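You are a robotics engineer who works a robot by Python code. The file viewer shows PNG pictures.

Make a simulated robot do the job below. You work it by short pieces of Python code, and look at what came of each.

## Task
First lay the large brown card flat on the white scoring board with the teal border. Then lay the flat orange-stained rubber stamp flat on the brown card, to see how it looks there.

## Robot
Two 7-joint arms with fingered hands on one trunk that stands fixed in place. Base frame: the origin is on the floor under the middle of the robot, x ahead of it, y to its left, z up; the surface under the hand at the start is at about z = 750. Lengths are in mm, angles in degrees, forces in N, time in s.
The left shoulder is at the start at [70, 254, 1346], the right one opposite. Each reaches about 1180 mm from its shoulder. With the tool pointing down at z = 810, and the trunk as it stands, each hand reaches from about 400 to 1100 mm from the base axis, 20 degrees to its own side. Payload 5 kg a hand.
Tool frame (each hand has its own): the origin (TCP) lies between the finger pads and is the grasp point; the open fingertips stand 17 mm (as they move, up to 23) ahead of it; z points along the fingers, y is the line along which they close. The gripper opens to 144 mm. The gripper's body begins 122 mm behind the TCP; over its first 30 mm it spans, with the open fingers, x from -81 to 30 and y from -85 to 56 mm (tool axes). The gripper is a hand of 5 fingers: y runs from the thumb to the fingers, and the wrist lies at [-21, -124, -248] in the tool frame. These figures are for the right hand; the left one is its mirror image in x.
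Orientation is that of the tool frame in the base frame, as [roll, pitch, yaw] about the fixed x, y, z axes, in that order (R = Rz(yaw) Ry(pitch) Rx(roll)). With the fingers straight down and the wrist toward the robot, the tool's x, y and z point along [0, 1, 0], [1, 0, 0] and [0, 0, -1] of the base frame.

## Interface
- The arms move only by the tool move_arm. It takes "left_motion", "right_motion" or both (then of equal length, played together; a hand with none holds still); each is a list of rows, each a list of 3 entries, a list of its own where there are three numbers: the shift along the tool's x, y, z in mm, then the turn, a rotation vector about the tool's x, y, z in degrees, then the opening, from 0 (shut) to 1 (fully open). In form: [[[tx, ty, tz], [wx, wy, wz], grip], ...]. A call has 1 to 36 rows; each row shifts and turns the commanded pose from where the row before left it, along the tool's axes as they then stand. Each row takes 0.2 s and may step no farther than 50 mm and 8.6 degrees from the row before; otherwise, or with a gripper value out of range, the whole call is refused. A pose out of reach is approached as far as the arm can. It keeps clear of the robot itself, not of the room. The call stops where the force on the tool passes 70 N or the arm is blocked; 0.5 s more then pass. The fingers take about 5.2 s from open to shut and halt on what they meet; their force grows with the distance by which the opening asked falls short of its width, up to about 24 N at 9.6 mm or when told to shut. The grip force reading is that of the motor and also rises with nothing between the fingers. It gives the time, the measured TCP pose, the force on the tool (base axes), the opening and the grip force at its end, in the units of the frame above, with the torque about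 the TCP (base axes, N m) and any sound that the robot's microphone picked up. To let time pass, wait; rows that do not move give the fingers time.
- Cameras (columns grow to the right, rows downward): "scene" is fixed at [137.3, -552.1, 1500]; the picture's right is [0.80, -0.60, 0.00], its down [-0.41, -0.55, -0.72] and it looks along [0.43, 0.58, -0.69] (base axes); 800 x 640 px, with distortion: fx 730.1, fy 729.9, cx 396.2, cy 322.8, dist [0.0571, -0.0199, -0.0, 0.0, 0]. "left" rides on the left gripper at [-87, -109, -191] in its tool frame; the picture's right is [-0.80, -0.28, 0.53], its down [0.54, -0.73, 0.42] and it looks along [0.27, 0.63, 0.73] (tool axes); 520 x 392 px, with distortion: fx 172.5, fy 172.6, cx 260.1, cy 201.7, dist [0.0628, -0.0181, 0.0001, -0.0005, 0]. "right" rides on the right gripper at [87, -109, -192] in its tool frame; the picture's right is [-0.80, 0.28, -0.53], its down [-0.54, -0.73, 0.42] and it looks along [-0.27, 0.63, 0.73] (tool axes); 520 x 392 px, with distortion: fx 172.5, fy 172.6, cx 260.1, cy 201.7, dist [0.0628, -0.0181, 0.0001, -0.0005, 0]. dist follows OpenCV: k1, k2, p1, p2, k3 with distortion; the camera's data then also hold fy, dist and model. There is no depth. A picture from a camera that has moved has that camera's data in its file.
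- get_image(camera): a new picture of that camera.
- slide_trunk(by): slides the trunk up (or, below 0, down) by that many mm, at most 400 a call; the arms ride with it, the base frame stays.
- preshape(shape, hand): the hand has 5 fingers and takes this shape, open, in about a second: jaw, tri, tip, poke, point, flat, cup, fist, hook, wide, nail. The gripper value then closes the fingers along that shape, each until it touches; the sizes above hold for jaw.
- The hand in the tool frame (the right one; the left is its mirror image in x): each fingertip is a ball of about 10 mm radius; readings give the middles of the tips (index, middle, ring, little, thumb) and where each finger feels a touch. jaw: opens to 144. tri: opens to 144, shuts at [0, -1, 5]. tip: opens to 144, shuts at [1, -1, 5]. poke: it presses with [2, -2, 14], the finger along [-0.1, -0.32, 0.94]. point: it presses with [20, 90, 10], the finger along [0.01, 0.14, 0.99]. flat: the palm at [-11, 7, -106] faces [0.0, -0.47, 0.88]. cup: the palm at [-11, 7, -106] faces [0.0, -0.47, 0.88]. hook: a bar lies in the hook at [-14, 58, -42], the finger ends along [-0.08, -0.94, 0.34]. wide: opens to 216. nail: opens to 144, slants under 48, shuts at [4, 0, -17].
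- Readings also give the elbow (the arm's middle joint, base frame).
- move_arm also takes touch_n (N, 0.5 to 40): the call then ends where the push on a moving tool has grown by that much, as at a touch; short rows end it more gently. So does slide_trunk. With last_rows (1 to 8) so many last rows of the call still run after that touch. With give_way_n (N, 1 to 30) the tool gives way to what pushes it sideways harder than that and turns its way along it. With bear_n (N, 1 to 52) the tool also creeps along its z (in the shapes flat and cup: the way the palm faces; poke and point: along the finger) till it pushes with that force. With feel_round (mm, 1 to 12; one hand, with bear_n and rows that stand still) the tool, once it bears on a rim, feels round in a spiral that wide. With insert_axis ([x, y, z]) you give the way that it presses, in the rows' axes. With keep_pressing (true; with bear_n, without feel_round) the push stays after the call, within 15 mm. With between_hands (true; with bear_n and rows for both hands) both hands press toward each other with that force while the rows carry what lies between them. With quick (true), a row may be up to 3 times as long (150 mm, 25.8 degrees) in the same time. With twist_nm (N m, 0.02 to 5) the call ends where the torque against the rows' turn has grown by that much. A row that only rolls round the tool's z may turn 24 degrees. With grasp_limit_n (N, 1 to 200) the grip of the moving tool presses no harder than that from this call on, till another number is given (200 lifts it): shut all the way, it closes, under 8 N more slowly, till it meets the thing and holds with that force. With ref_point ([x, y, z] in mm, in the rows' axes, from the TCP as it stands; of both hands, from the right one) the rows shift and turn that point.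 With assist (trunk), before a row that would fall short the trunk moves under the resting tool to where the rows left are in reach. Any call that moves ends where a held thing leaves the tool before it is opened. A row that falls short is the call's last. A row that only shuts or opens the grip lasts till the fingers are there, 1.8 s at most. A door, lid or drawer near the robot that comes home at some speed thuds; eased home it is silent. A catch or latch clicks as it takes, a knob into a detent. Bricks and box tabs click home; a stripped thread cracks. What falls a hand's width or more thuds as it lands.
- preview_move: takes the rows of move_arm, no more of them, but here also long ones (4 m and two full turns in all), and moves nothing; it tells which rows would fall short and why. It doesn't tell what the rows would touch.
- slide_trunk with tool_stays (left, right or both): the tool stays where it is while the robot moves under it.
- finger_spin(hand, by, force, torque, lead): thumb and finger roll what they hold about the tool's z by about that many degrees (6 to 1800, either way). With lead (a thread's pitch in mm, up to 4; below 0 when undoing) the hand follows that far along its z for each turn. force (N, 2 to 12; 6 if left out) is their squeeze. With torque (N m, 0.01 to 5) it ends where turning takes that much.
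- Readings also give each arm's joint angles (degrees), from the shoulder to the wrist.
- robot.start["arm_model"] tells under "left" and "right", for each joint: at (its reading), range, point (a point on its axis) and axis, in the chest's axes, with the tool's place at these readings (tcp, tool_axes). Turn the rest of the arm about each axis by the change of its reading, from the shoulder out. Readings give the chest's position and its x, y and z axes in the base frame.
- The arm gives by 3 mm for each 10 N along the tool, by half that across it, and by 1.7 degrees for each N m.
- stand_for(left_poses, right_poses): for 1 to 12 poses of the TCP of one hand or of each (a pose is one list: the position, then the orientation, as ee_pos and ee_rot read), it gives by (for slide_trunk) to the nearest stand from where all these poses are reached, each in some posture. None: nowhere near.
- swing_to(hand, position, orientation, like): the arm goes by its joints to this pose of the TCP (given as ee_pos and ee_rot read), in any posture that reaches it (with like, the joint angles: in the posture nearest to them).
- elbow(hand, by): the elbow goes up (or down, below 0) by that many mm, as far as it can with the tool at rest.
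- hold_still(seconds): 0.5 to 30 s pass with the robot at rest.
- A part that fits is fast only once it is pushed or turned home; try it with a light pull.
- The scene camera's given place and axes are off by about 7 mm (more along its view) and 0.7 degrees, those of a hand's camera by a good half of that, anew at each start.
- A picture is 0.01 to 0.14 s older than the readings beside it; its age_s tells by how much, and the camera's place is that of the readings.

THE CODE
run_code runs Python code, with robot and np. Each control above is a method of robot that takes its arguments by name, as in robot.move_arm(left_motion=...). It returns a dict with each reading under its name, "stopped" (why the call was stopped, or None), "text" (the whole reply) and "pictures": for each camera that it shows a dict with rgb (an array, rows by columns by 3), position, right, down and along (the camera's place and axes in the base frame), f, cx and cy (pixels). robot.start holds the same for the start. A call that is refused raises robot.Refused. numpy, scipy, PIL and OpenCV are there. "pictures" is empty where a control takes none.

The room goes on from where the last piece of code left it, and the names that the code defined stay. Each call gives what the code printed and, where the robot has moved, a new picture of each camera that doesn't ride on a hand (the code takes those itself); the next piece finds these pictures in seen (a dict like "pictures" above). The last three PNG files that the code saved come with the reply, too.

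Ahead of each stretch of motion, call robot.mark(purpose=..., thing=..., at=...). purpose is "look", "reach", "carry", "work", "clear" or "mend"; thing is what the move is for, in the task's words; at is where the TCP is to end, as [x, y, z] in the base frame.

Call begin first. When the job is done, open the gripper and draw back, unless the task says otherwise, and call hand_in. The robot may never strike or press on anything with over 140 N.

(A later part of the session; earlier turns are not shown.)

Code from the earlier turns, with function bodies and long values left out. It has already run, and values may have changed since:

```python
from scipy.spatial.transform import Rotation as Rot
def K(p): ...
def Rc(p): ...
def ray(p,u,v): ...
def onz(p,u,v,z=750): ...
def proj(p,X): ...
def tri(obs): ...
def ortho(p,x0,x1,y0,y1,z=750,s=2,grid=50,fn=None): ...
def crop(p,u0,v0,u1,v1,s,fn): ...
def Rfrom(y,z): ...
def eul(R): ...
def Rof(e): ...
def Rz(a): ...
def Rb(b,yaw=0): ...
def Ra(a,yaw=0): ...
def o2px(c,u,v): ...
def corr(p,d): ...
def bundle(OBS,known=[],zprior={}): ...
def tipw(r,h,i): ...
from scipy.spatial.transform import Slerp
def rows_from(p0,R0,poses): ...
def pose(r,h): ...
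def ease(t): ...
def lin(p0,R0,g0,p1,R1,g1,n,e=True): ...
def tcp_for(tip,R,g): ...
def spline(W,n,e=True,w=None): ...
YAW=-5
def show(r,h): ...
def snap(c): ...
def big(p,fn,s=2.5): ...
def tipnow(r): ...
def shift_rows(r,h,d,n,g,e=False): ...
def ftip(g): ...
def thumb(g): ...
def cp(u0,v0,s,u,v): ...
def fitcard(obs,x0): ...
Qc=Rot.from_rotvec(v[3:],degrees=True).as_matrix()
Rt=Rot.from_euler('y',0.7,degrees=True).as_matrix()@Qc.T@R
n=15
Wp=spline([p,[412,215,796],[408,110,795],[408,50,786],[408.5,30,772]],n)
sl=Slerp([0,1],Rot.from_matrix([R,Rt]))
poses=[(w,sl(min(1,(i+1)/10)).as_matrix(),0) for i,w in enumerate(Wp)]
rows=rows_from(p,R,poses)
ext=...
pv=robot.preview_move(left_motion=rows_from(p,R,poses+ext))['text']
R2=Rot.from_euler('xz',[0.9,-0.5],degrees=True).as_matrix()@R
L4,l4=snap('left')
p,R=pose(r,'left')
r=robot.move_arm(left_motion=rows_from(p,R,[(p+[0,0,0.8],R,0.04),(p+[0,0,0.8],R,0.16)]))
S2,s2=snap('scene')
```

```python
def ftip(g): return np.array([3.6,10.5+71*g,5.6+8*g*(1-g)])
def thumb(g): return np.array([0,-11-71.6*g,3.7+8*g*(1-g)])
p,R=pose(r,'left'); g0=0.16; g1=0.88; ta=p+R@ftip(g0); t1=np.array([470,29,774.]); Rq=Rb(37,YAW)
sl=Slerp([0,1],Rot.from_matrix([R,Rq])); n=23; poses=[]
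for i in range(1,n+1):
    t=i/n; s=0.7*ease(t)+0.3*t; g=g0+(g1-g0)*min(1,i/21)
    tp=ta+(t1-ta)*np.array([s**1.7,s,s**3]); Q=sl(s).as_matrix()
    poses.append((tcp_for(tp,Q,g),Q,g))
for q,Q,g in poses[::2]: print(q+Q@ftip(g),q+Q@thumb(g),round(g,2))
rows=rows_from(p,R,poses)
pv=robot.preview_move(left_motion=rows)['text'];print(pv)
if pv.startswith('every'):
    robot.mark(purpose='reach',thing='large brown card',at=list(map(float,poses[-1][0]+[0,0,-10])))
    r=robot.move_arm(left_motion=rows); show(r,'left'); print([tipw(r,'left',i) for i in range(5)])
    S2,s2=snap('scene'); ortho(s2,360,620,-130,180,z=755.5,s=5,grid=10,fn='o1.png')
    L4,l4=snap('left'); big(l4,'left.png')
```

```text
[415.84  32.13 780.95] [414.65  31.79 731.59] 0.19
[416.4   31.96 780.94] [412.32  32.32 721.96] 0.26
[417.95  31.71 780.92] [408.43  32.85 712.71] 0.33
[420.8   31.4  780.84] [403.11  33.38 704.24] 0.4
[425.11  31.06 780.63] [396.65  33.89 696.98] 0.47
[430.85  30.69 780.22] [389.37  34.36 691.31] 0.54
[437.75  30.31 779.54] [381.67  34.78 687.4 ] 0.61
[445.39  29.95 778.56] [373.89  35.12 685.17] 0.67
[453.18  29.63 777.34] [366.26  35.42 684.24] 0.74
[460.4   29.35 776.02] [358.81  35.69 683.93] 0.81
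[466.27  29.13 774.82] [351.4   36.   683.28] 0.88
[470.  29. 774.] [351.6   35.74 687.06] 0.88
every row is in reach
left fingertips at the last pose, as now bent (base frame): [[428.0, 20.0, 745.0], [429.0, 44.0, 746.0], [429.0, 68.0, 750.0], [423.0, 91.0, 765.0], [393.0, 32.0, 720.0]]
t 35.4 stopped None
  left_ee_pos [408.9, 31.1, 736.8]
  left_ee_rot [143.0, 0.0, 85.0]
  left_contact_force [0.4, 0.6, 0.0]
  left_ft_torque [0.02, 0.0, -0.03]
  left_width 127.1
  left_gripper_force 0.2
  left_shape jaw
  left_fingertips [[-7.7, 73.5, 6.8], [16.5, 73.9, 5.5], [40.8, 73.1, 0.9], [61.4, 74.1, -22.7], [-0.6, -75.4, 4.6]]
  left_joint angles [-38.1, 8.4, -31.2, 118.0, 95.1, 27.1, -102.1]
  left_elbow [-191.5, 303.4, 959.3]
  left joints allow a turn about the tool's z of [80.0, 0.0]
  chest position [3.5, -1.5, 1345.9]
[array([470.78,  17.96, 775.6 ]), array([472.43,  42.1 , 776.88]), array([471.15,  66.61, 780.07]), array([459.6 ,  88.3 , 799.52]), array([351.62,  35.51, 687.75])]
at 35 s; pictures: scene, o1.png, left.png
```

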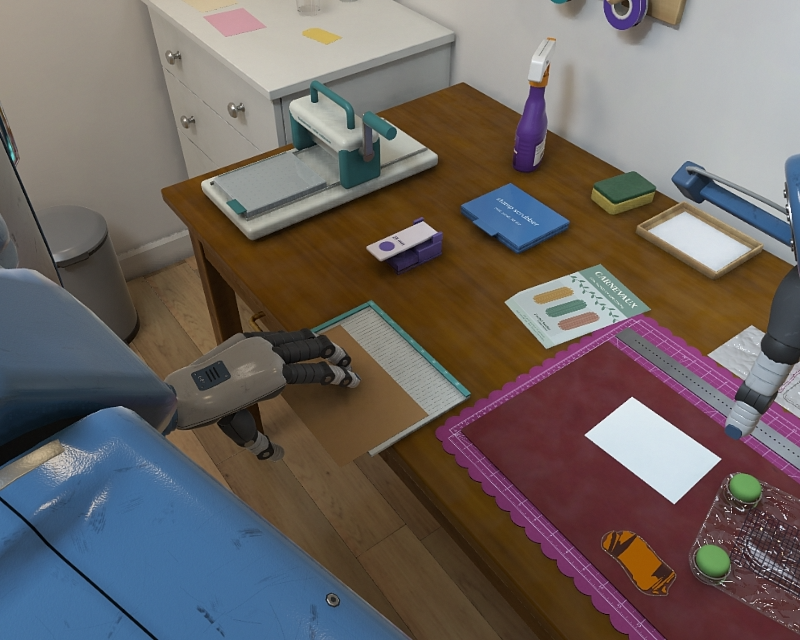

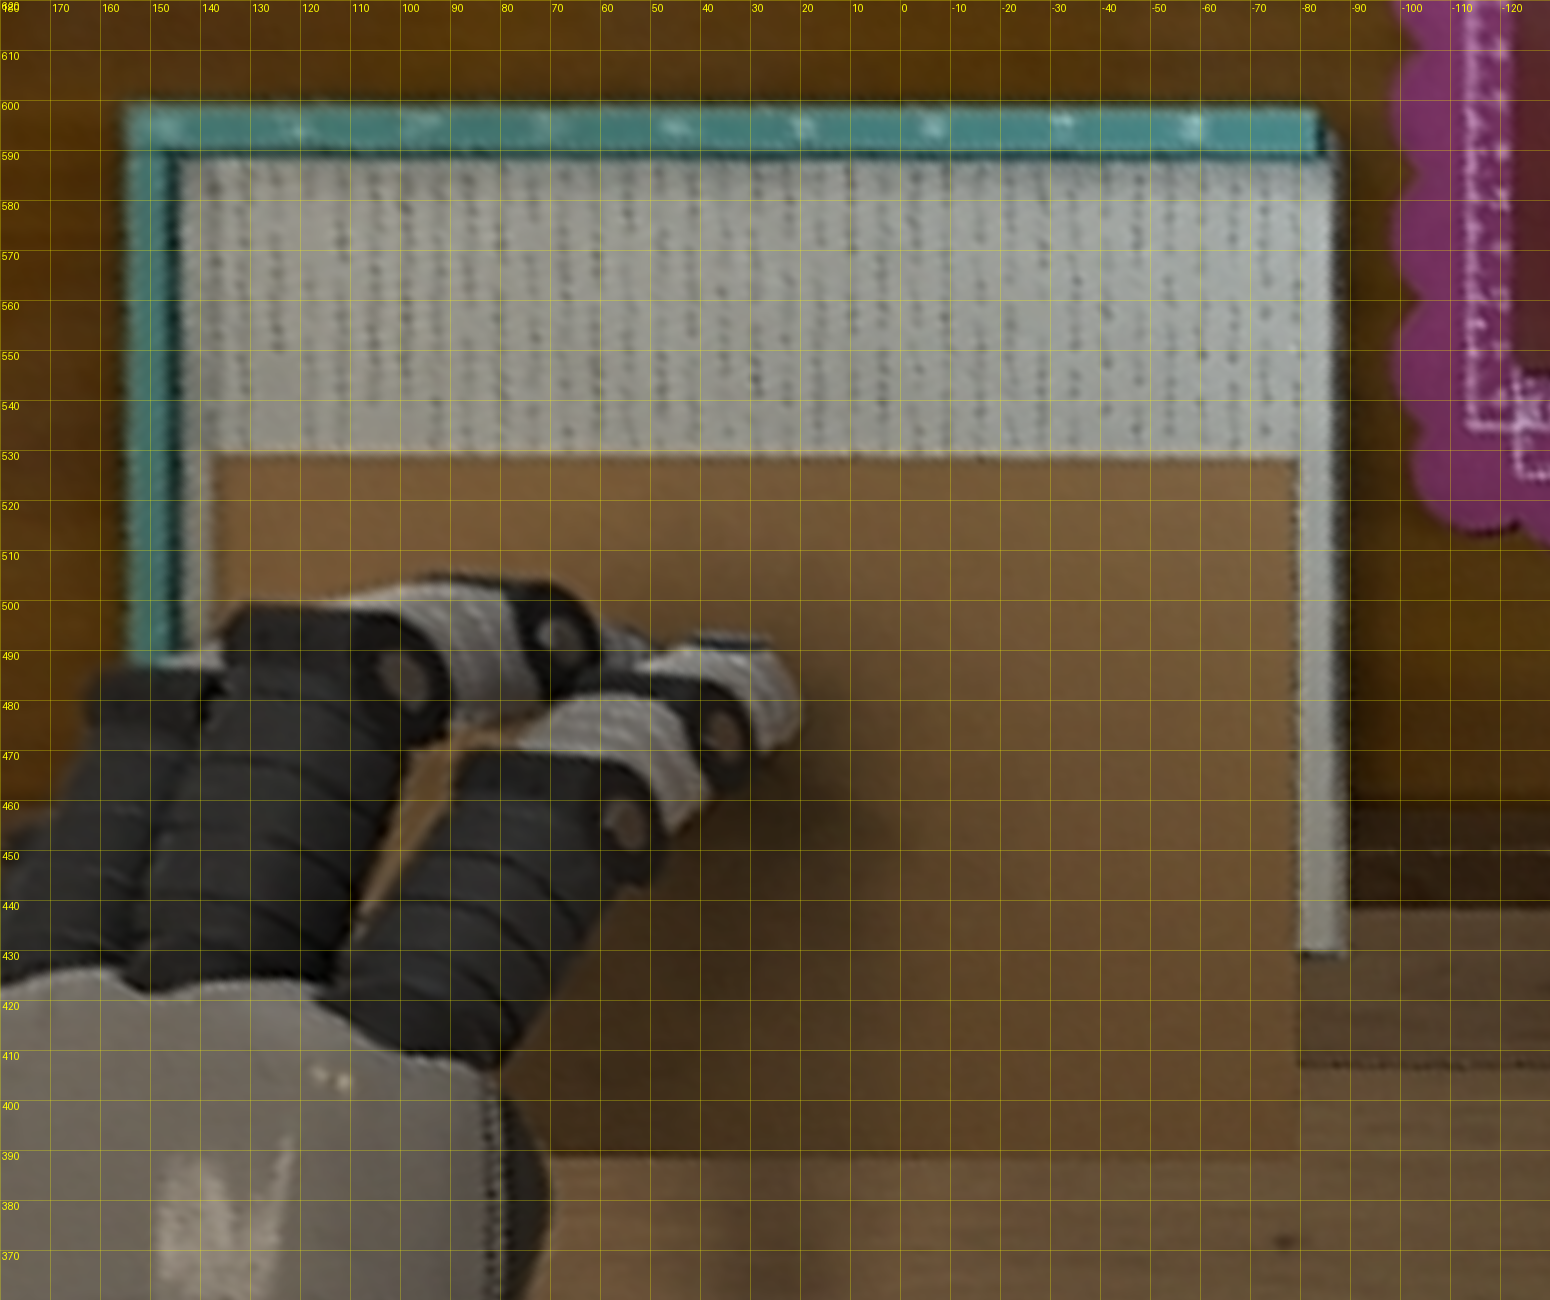

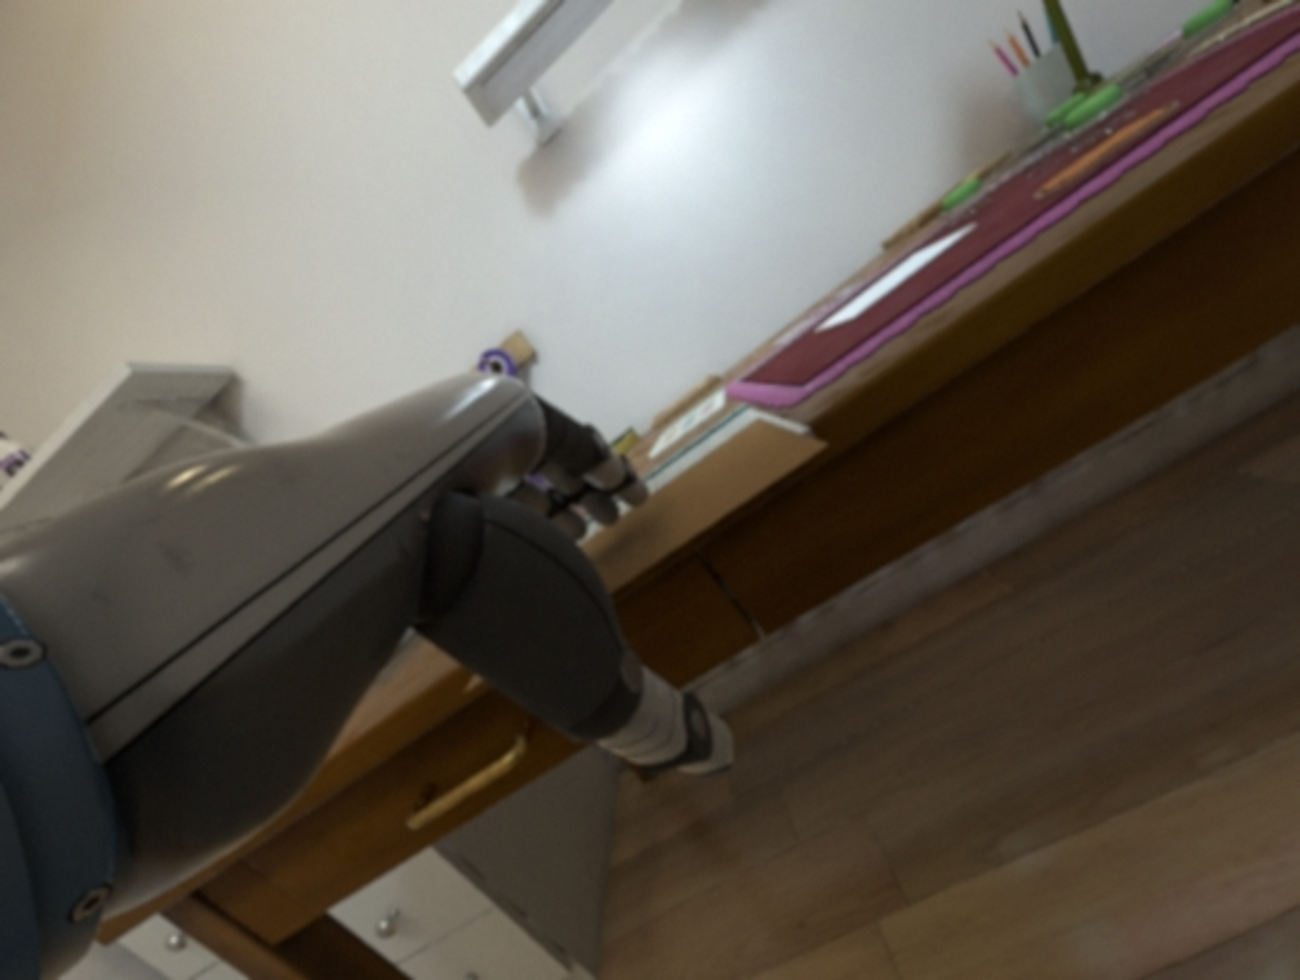

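```python
L5,l5=L4,l4
r=robot.move_arm(left_motion=shift_rows(r,'left',[0,-0.5,-17],10,g1),touch_n=2.5); show(r,'left'); print([tipw(r,'left',i) for i in range(2)])
if r['stopped']:
    p,R=pose(r,'left')
    robot.mark(purpose='carry',thing='large brown card',at=list(map(float,p+[52,0,-1])))
    poses=[(p+[d,0,-1.0],R,g1) for d in [1,5,12,20,28,34]]
    r=robot.move_arm(left_motion=rows_from(p,R,poses)); show(r,'left'); print(tipnow(r))
S2,s2=snap('scene'); ortho(s2,360,620,-130,180,z=755.5,s=5,grid=10,fn='o1.png')
```

```text
t 37.7 stopped stopped in row 9 (left hand): the force on the tool changed by as much as was asked; the commanded pose now lies on the row's line, as far along as the tool got
  left_ee_pos [407.6, 31.5, 726.6]
  left_ee_rot [142.9, -0.2, 85.1]
  left_contact_force [-1.2, 0.3, 1.2]
  left_ft_torque [0.0, -0.07, 0.03]
  left_width 127.2
  left_gripper_force 0.0
  left_shape jaw
  left_fingertips [[-8.6, 73.7, 6.1], [15.9, 73.8, 4.9], [40.8, 73.1, 0.9], [61.4, 74.1, -22.7], [-0.6, -75.4, 4.6]]
  left_touch [[-7.3, 68.7, 12.5], [15.9, 67.6, 12.7], None, None, None]
  left_joint angles [-35.0, 12.6, -35.1, 116.5, 94.6, 32.4, -98.2]
  left_elbow [-171.8, 335.9, 952.2]
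  left joints allow a turn about the tool's z of [80.0, -10.0]
  chest position [3.4, -1.5, 1345.3]
[array([469.09,  17.46, 766.16]), array([470.54,  41.92, 767.26])]
t 39.4 stopped None
  left_ee_pos [442.6, 31.3, 726.6]
  left_ee_rot [142.9, -0.1, 85.1]
  left_contact_force [-0.8, 2.0, 3.5]
  left_ft_torque [-0.07, -0.21, 0.02]
  left_width 126.8
  left_gripper_force 0.0
  left_shape jaw
  left_fingertips [[-7.8, 73.1, 5.7], [15.4, 72.9, 5.3], [40.8, 73.1, 0.9], [61.4, 74.1, -22.7], [-0.6, -75.4, 4.6]]
  left_touch [[-8.6, 68.4, 12.7], [14.5, 67.3, 12.2], None, None, None]
  left_joint angles [-30.7, 12.8, -35.3, 115.3, 100.1, 33.1, -101.6]
  left_elbow [-143.7, 337.9, 936.6]
  left joints allow a turn about the tool's z of [70.0, -10.0]
  chest position [3.3, -1.6, 1345.3]
[504.24  29.76 766.25]
at 39 s; pictures: scene, o1.png
```

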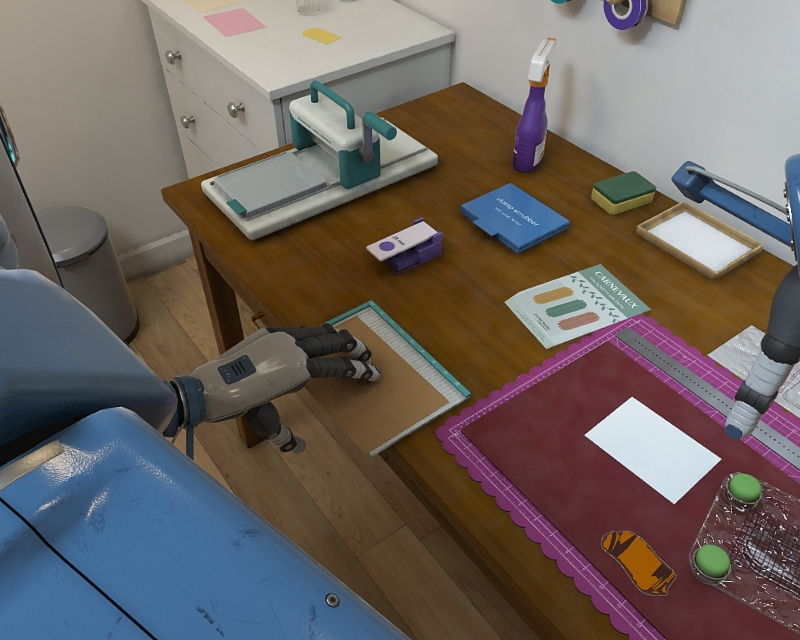

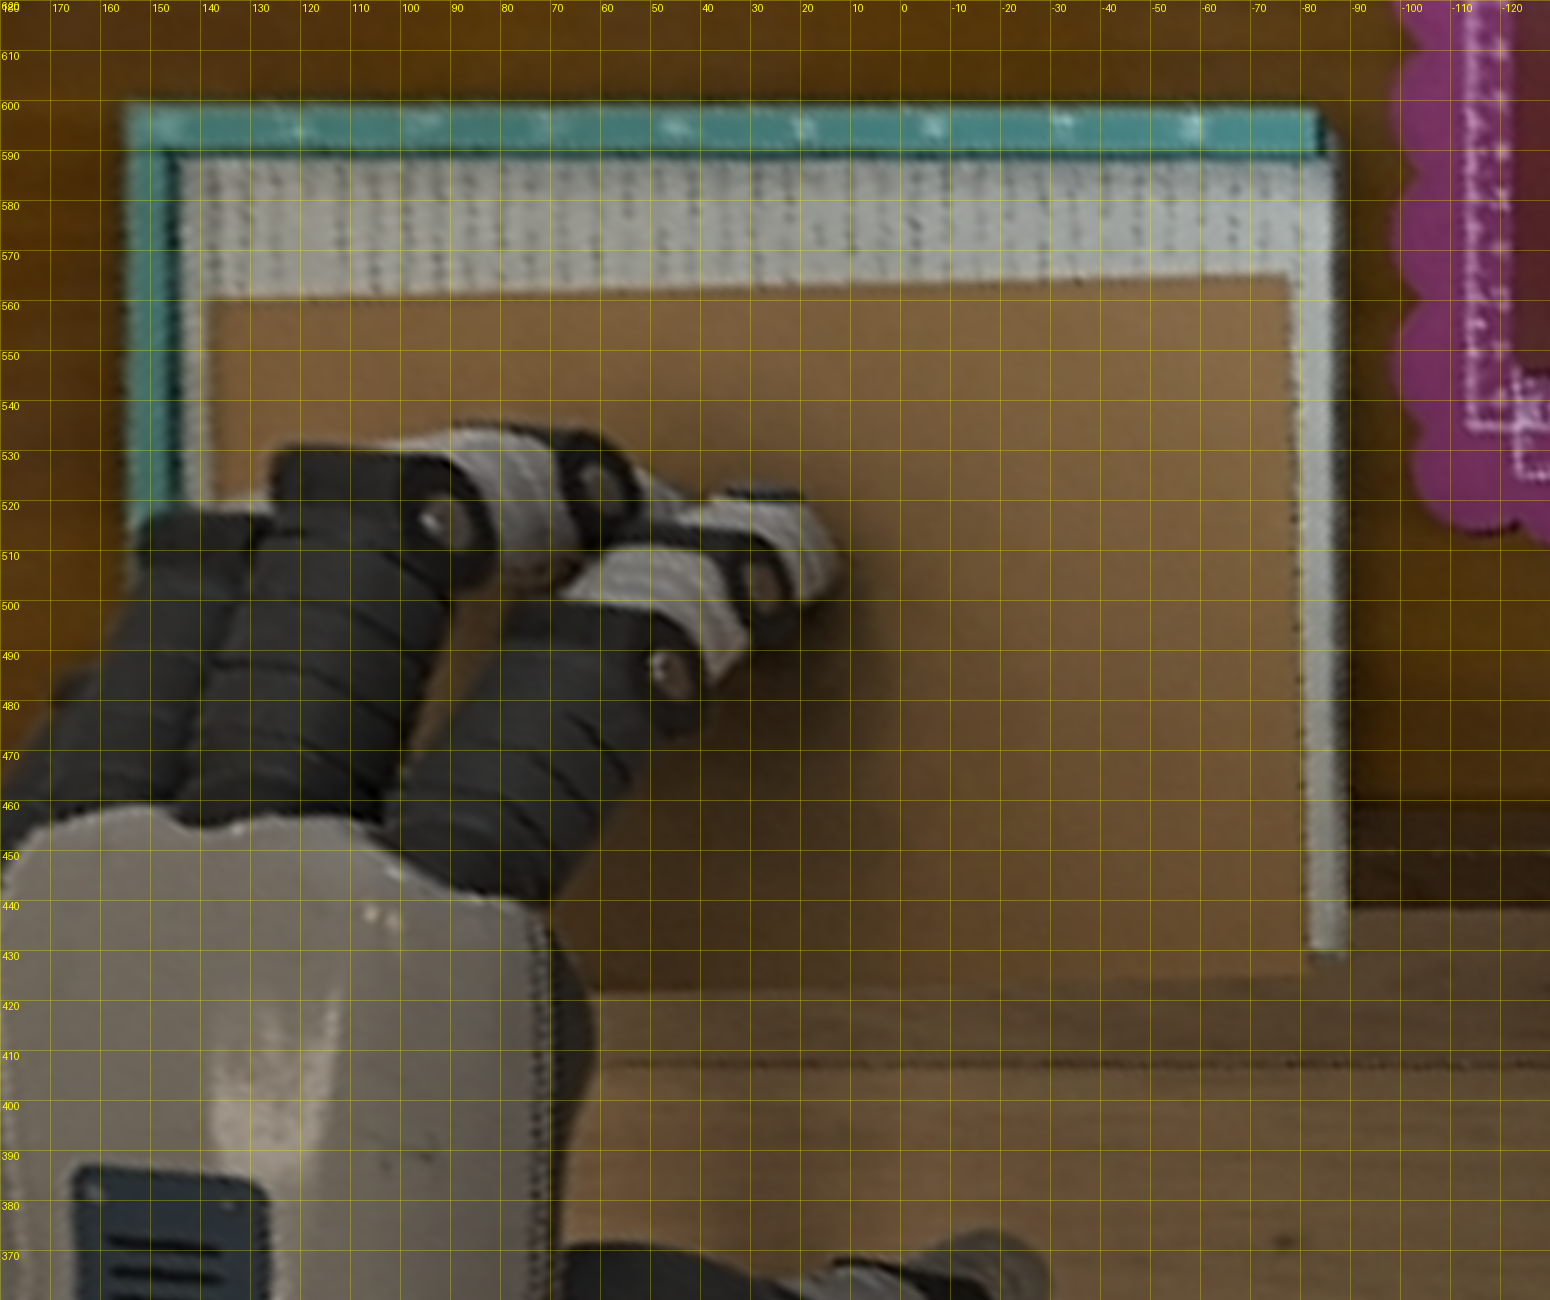

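```python
p,R=pose(r,'left'); ta=p+R@ftip(g1)
poses=[]
for s in [0.2,0.5,0.8,1.0]:
    Q=Rz(-1.7*s)@R; poses.append((tcp_for(ta+np.array([18,0.8,0])*s,Q,g1),Q,g1))
r=robot.move_arm(left_motion=rows_from(p,R,poses)); show(r,'left'); print(tipnow(r))
S2,s2=snap('scene'); ortho(s2,360,620,-130,180,z=755.5,s=5,grid=10,fn='o1.png')
R1,r1=snap('right'); big(r1,'right.png')
```

```text
t 40.7 stopped None
  left_ee_pos [460.6, 33.7, 726.4]
  left_ee_rot [142.5, -0.1, 83.5]
  left_contact_force [-0.9, -0.3, 2.3]
  left_ft_torque [-0.01, -0.19, 0.02]
  left_width 124.6
  left_gripper_force 0.0
  left_shape jaw
  left_fingertips [[-8.9, 73.7, 5.1], [15.4, 72.9, 5.3], [40.8, 73.1, 0.9], [61.4, 74.1, -22.7], [-0.6, -75.4, 4.6]]
  left_touch [[-9.4, 67.8, 12.5], [15.0, 68.4, 11.8], None, None, None]
  left_joint angles [-28.6, 13.7, -34.7, 114.9, 103.8, 31.5, -103.7]
  left_elbow [-126.1, 345.6, 925.9]
  left joints allow a turn about the tool's z of [70.0, -20.0]
  chest position [3.7, -1.4, 1345.3]
[521.88  29.92 766.9 ]
at 41 s; pictures: scene, o1.png, right.png
```

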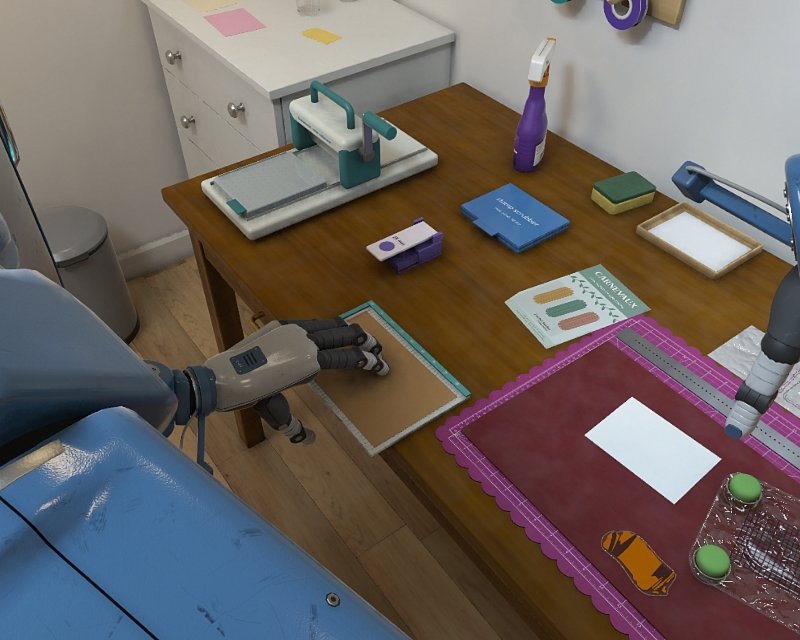

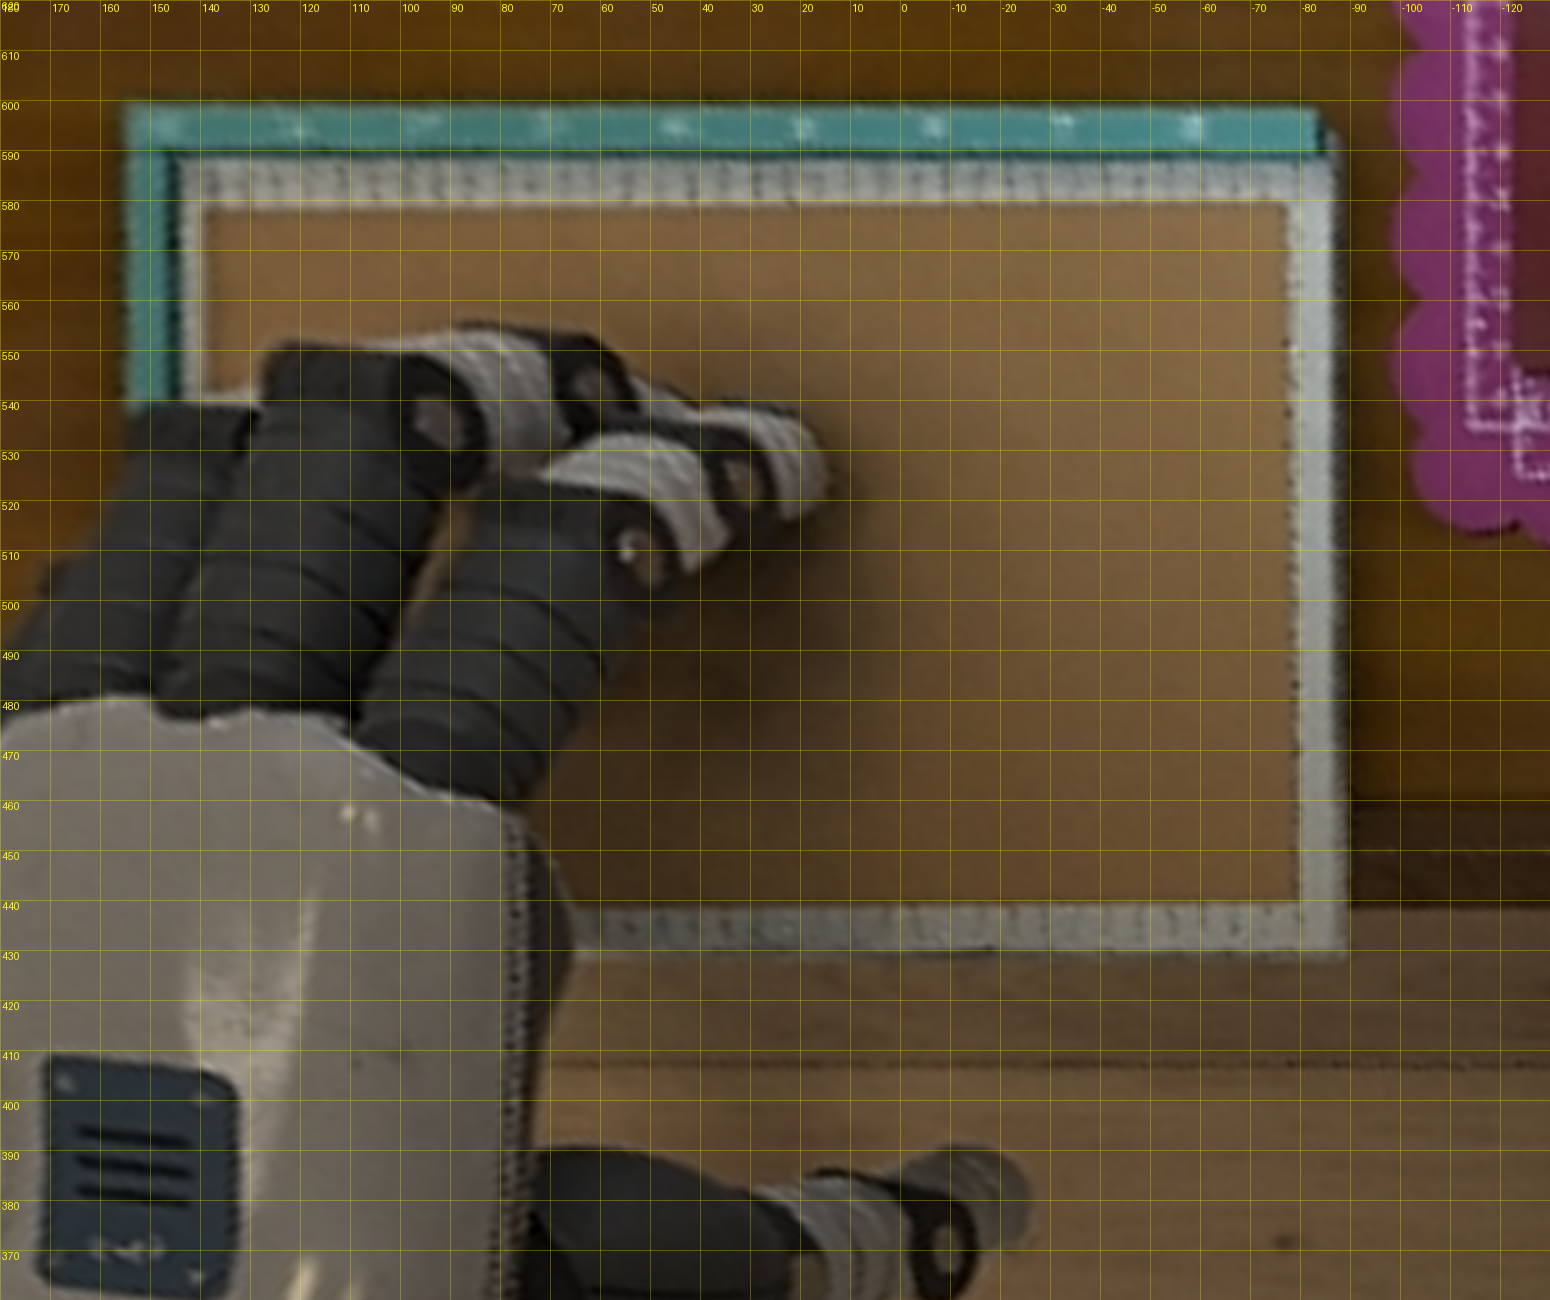

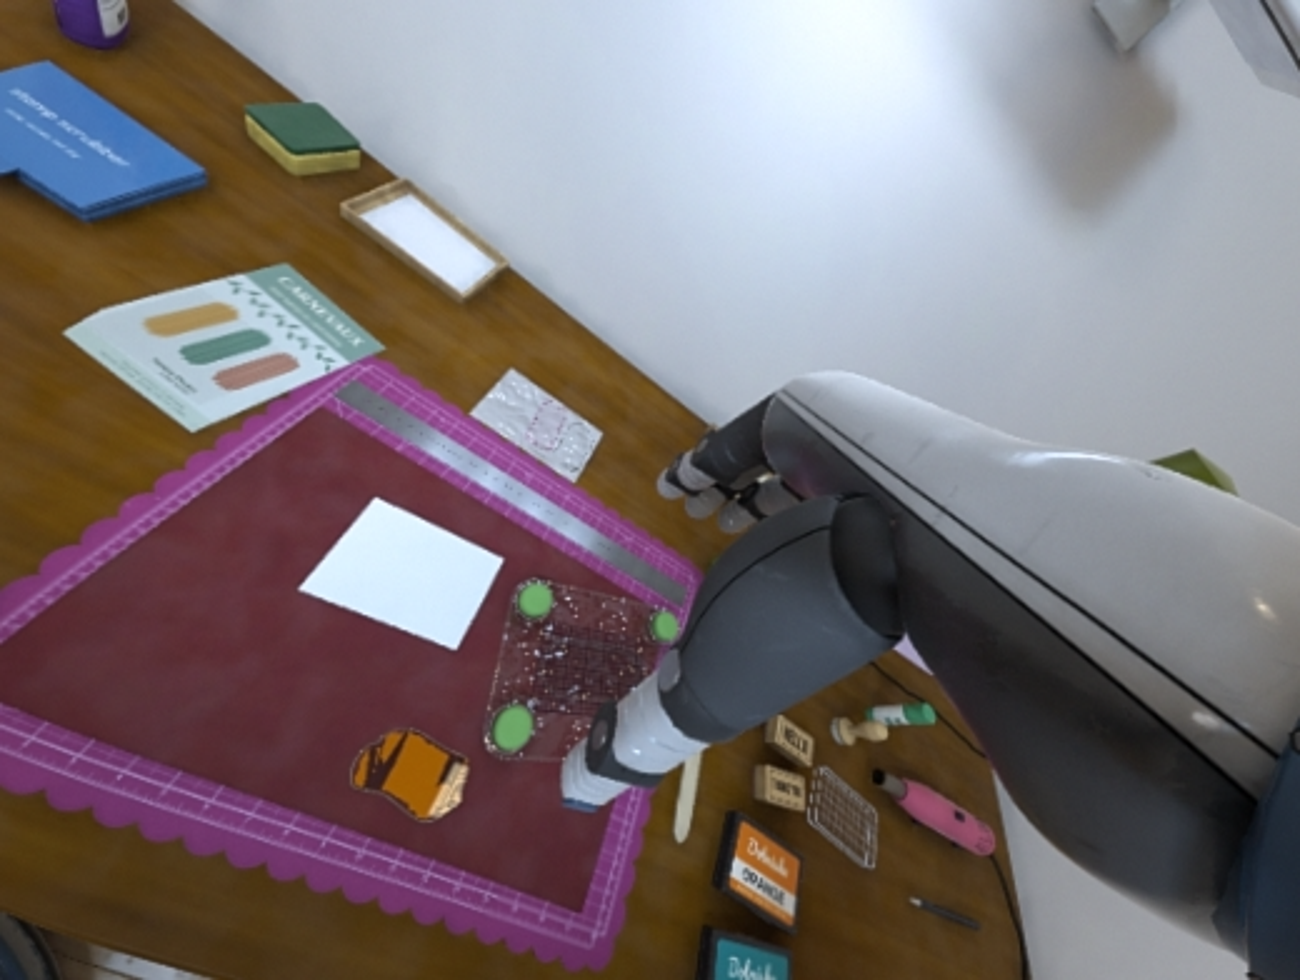

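```python
p,R=pose(r,'left')
poses=[(p+[0,0,4],R,g1),(p+[-1,0,13],R,g1)]
Wp=spline([p+[-1,0,13],p+[-12,35,65],p+[-15,150,120],[450,310,870]],11)
poses+=[(w,R,g1) for w in Wp]
rows=rows_from(p,R,poses); print([round(np.linalg.norm(x[0])) for x in rows])
pv=robot.preview_move(left_motion=rows)['text'];print(pv)
if pv.startswith('every'):
    robot.mark(purpose='clear',thing='large brown card',at=[450,310,870])
    r=robot.move_arm(left_motion=rows); show(r,'left')
S3,s3=snap('scene'); R1,r1=snap('right')
A=ortho(s3,540,660,-470,-320,z=756,s=8,grid=10,fn='o1.png'); B=ortho(r1,540,660,-470,-320,z=756,s=8,grid=10,fn='o2.png')
crop(L5,400,20,490,100,14,'c1.png')
```

```text
[4, 9, 14, 24, 28, 34, 40, 41, 38, 35, 30, 23, 13]
every row is in reach
left fingertips at the last pose, as now bent (base frame): [[510.0, 294.0, 909.0], [513.0, 318.0, 909.0], [514.0, 343.0, 912.0], [503.0, 365.0, 932.0], [394.0, 317.0, 820.0]]
t 43.7 stopped None
  left_ee_pos [450.9, 310.8, 867.9]
  left_ee_rot [142.9, 0.1, 83.2]
  left_contact_force [-0.5, -0.3, 0.1]
  left_ft_torque [0.01, -0.02, 0.01]
  left_width 127.7
  left_gripper_force 0.1
  left_shape jaw
  left_fingertips [[-9.2, 72.2, 6.1], [16.1, 74.2, 5.0], [39.6, 73.2, 1.2], [61.4, 74.1, -22.7], [-0.6, -75.4, 4.6]]
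  left_joint angles [-48.0, 45.0, -3.4, 137.5, 131.2, 27.0, -99.2]
  left_elbow [-156.0, 580.9, 1096.0]
  left joints allow a turn about the tool's z of [70.0, -90.0]
  chest position [3.4, -1.0, 1345.1]
at 44 s; pictures: scene, o1.png, o2.png, c1.png
```

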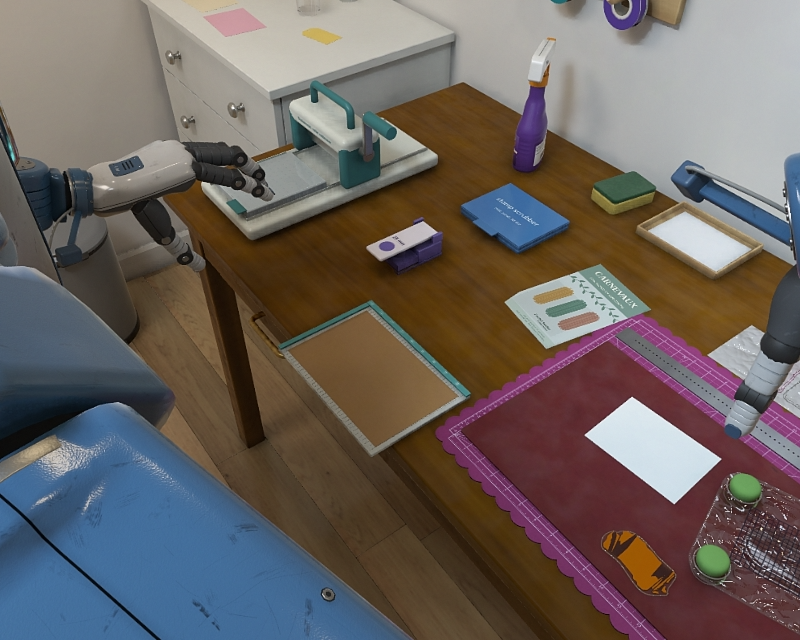

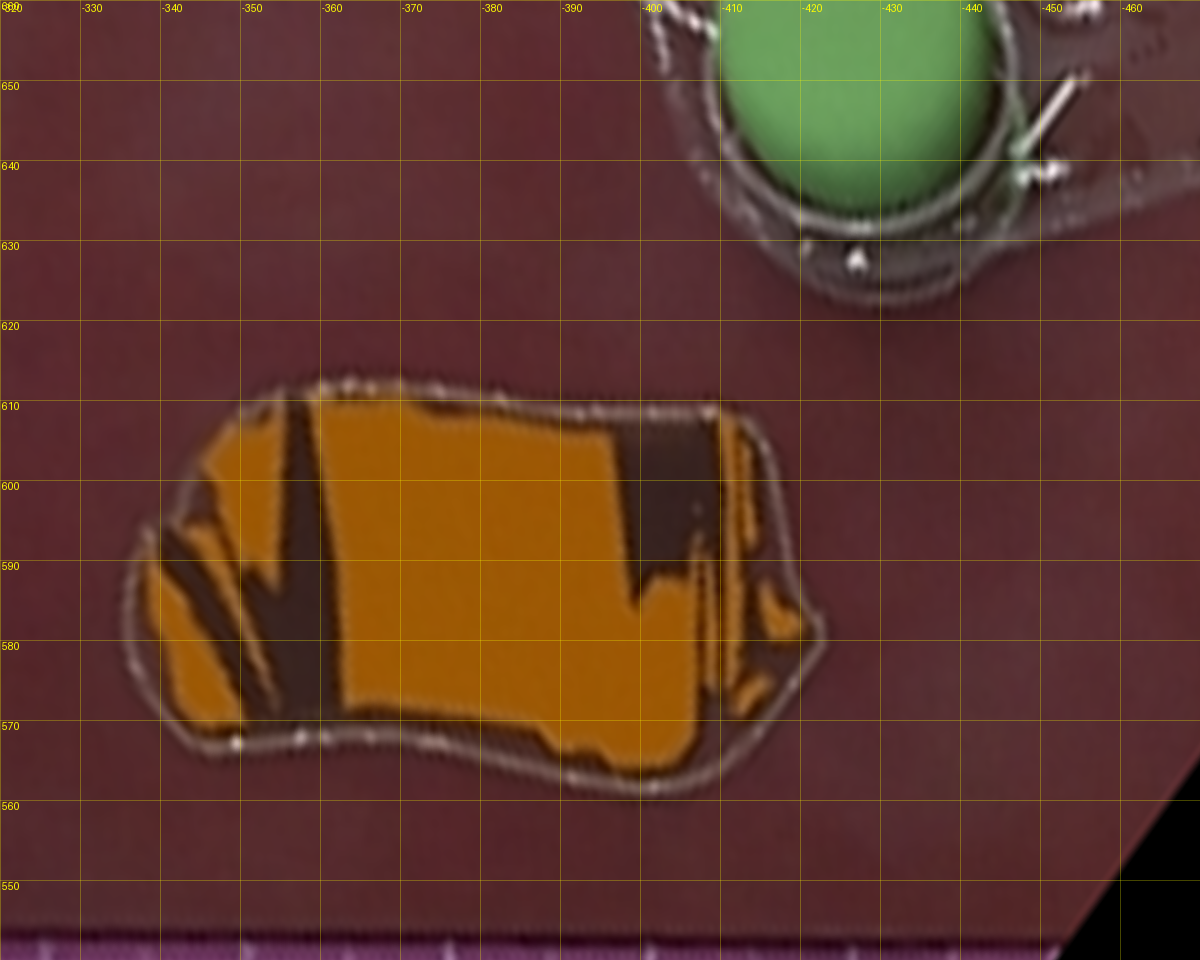

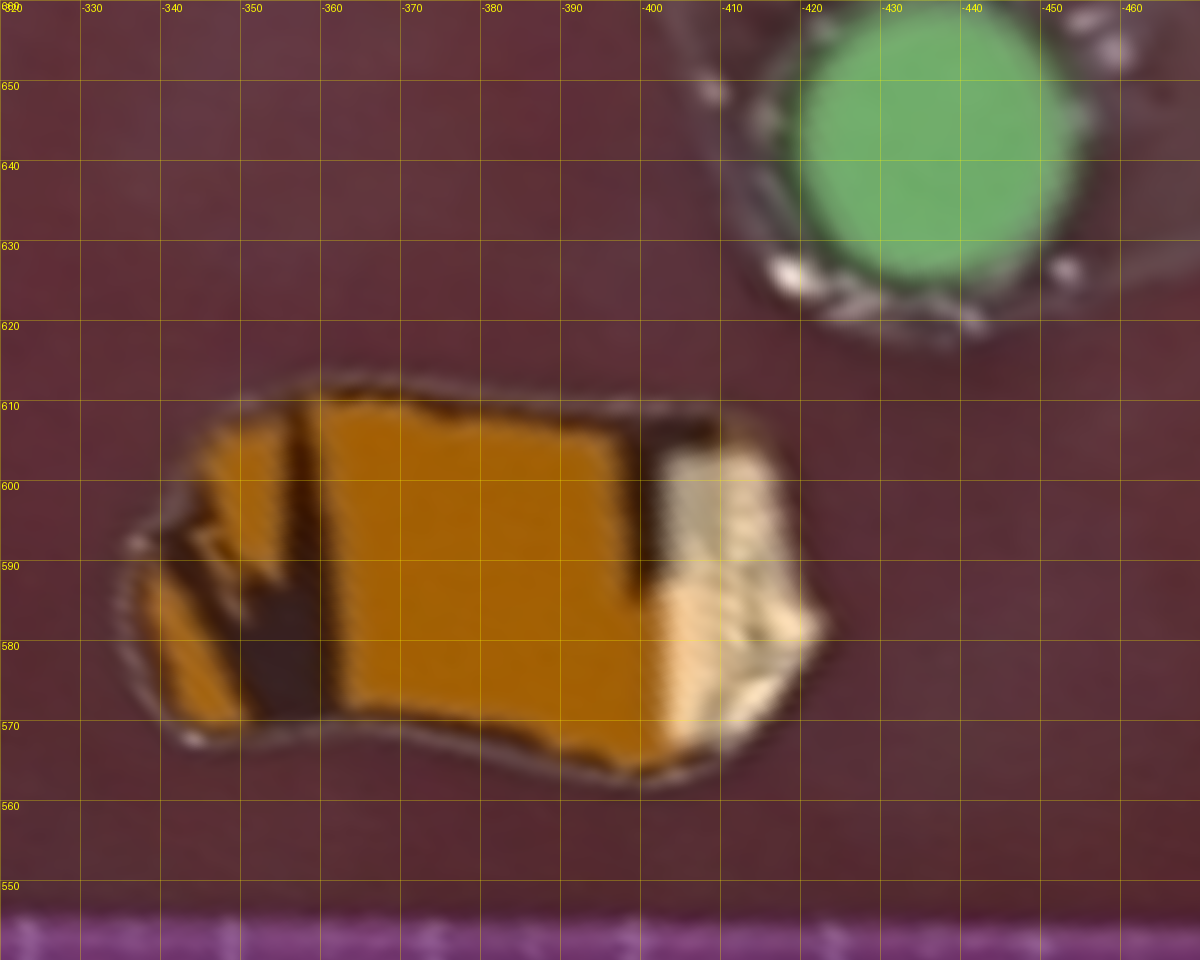

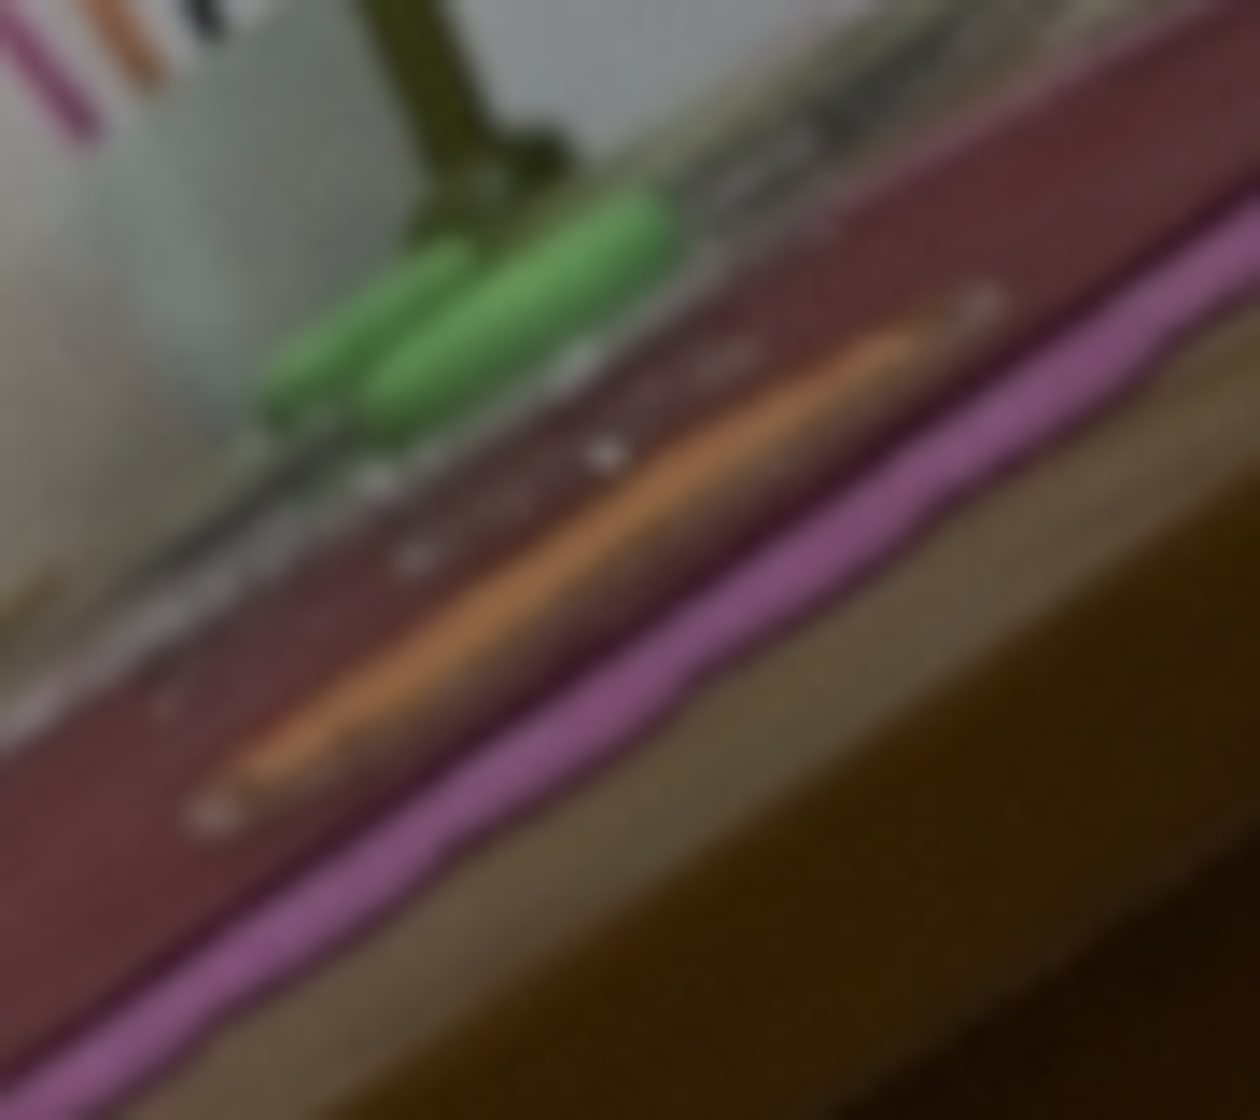

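```python
Rs=Rb(0,-7)
p,R=pose(r,'right')
W=[(np.array([588,-379,830.]),Rs,.36),(np.array([588,-379,745.]),Rs,.36),(np.array([580,-350,820.]),Rs,0),(np.array([515,0,815.]),Rb(0,0),0),(np.array([512,29,750.]),Rb(0,0),0),(np.array([530,-150,900.]),Rb(0,0),0)]
pv=robot.preview_move(right_motion=rows_from(p,R,W))['text'];print(pv)
if pv.startswith('every'):
    robot.mark(purpose='reach',thing='flat orange-stained rubber stamp',at=[588,-379,755])
    r=robot.preshape(shape='nail',hand='right'); show(r,'right')
    p,R=pose(r,'right'); gs=52/144
    poses=lin(p,R,1,[588,-381,830],Rs,gs,17)
    r=robot.move_arm(right_motion=rows_from(p,R,poses)); show(r,'right'); print([tipw(r,'right',i) for i in range(5)])
    S4,s4=snap('scene'); R2,r2=snap('right'); big(r2,'right.png')
    ortho(s4,540,660,-470,-320,z=756,s=8,grid=10,fn='o1.png'); ortho(r2,540,660,-470,-320,z=756,s=8,grid=10,fn='o2.png')
```

```text
every row is in reach
right fingertips at the last pose, as now bent (base frame): [[610.0, -142.0, 896.0], [611.0, -167.0, 895.0], [611.0, -190.0, 901.0], [608.0, -212.0, 927.0], [446.0, -150.0, 898.0]]
t 44.6 stopped None
  right_ee_pos [680.9, -404.4, 1019.2]
  right_ee_rot [-180.0, -0.2, 89.9]
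  right_contact_force [-0.9, 0.7, -1.0]
  right_ft_torque [-0.01, 0.0, 0.0]
  right_width 136.1
  right_gripper_force 0.1
  right_shape nail
  right_fingertips [[-0.4, 80.6, 4.3], [-12.4, -5.2, -64.7], [-36.4, -10.8, -76.4], [-52.3, -12.8, -82.1], [0.3, -82.6, 3.3]]
  right_joint angles [38.2, 68.9, -39.2, 118.9, -128.9, 70.8, -136.4]
  right_elbow [206.5, -678.5, 1214.1]
  chest position [3.3, -1.2, 1345.3]
t 49.2 stopped None
  right_ee_pos [586.1, -380.9, 829.5]
  right_ee_rot [-179.8, 0.2, 83.2]
  right_contact_force [-0.9, 0.6, -0.6]
  right_ft_torque [-0.01, -0.03, 0.01]
  right_width 52.7
  right_gripper_force 0.0
  right_shape nail
  right_fingertips [[0.8, 36.3, -11.8], [-12.2, -5.6, -66.7], [-34.8, -9.7, -78.9], [-50.4, -12.4, -87.7], [-0.2, -37.8, -14.6]]
  right_joint angles [18.1, 68.9, -46.2, 123.5, -155.8, 61.7, -113.9]
  right_elbow [152.7, -682.5, 1172.8]
  right joints allow a turn about the tool's z of [310.0, -40.0]
  chest position [3.1, -0.3, 1345.3]
[array([ 622.28, -384.37,  841.17]), array([ 579.35, -392.15,  896.26]), array([ 572.65, -414.07,  908.55]), array([ 568.16, -429.21,  917.42]), array([ 548.6 , -376.58,  844.23])]
at 49 s; pictures: scene, right.png, o1.png, o2.png
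```

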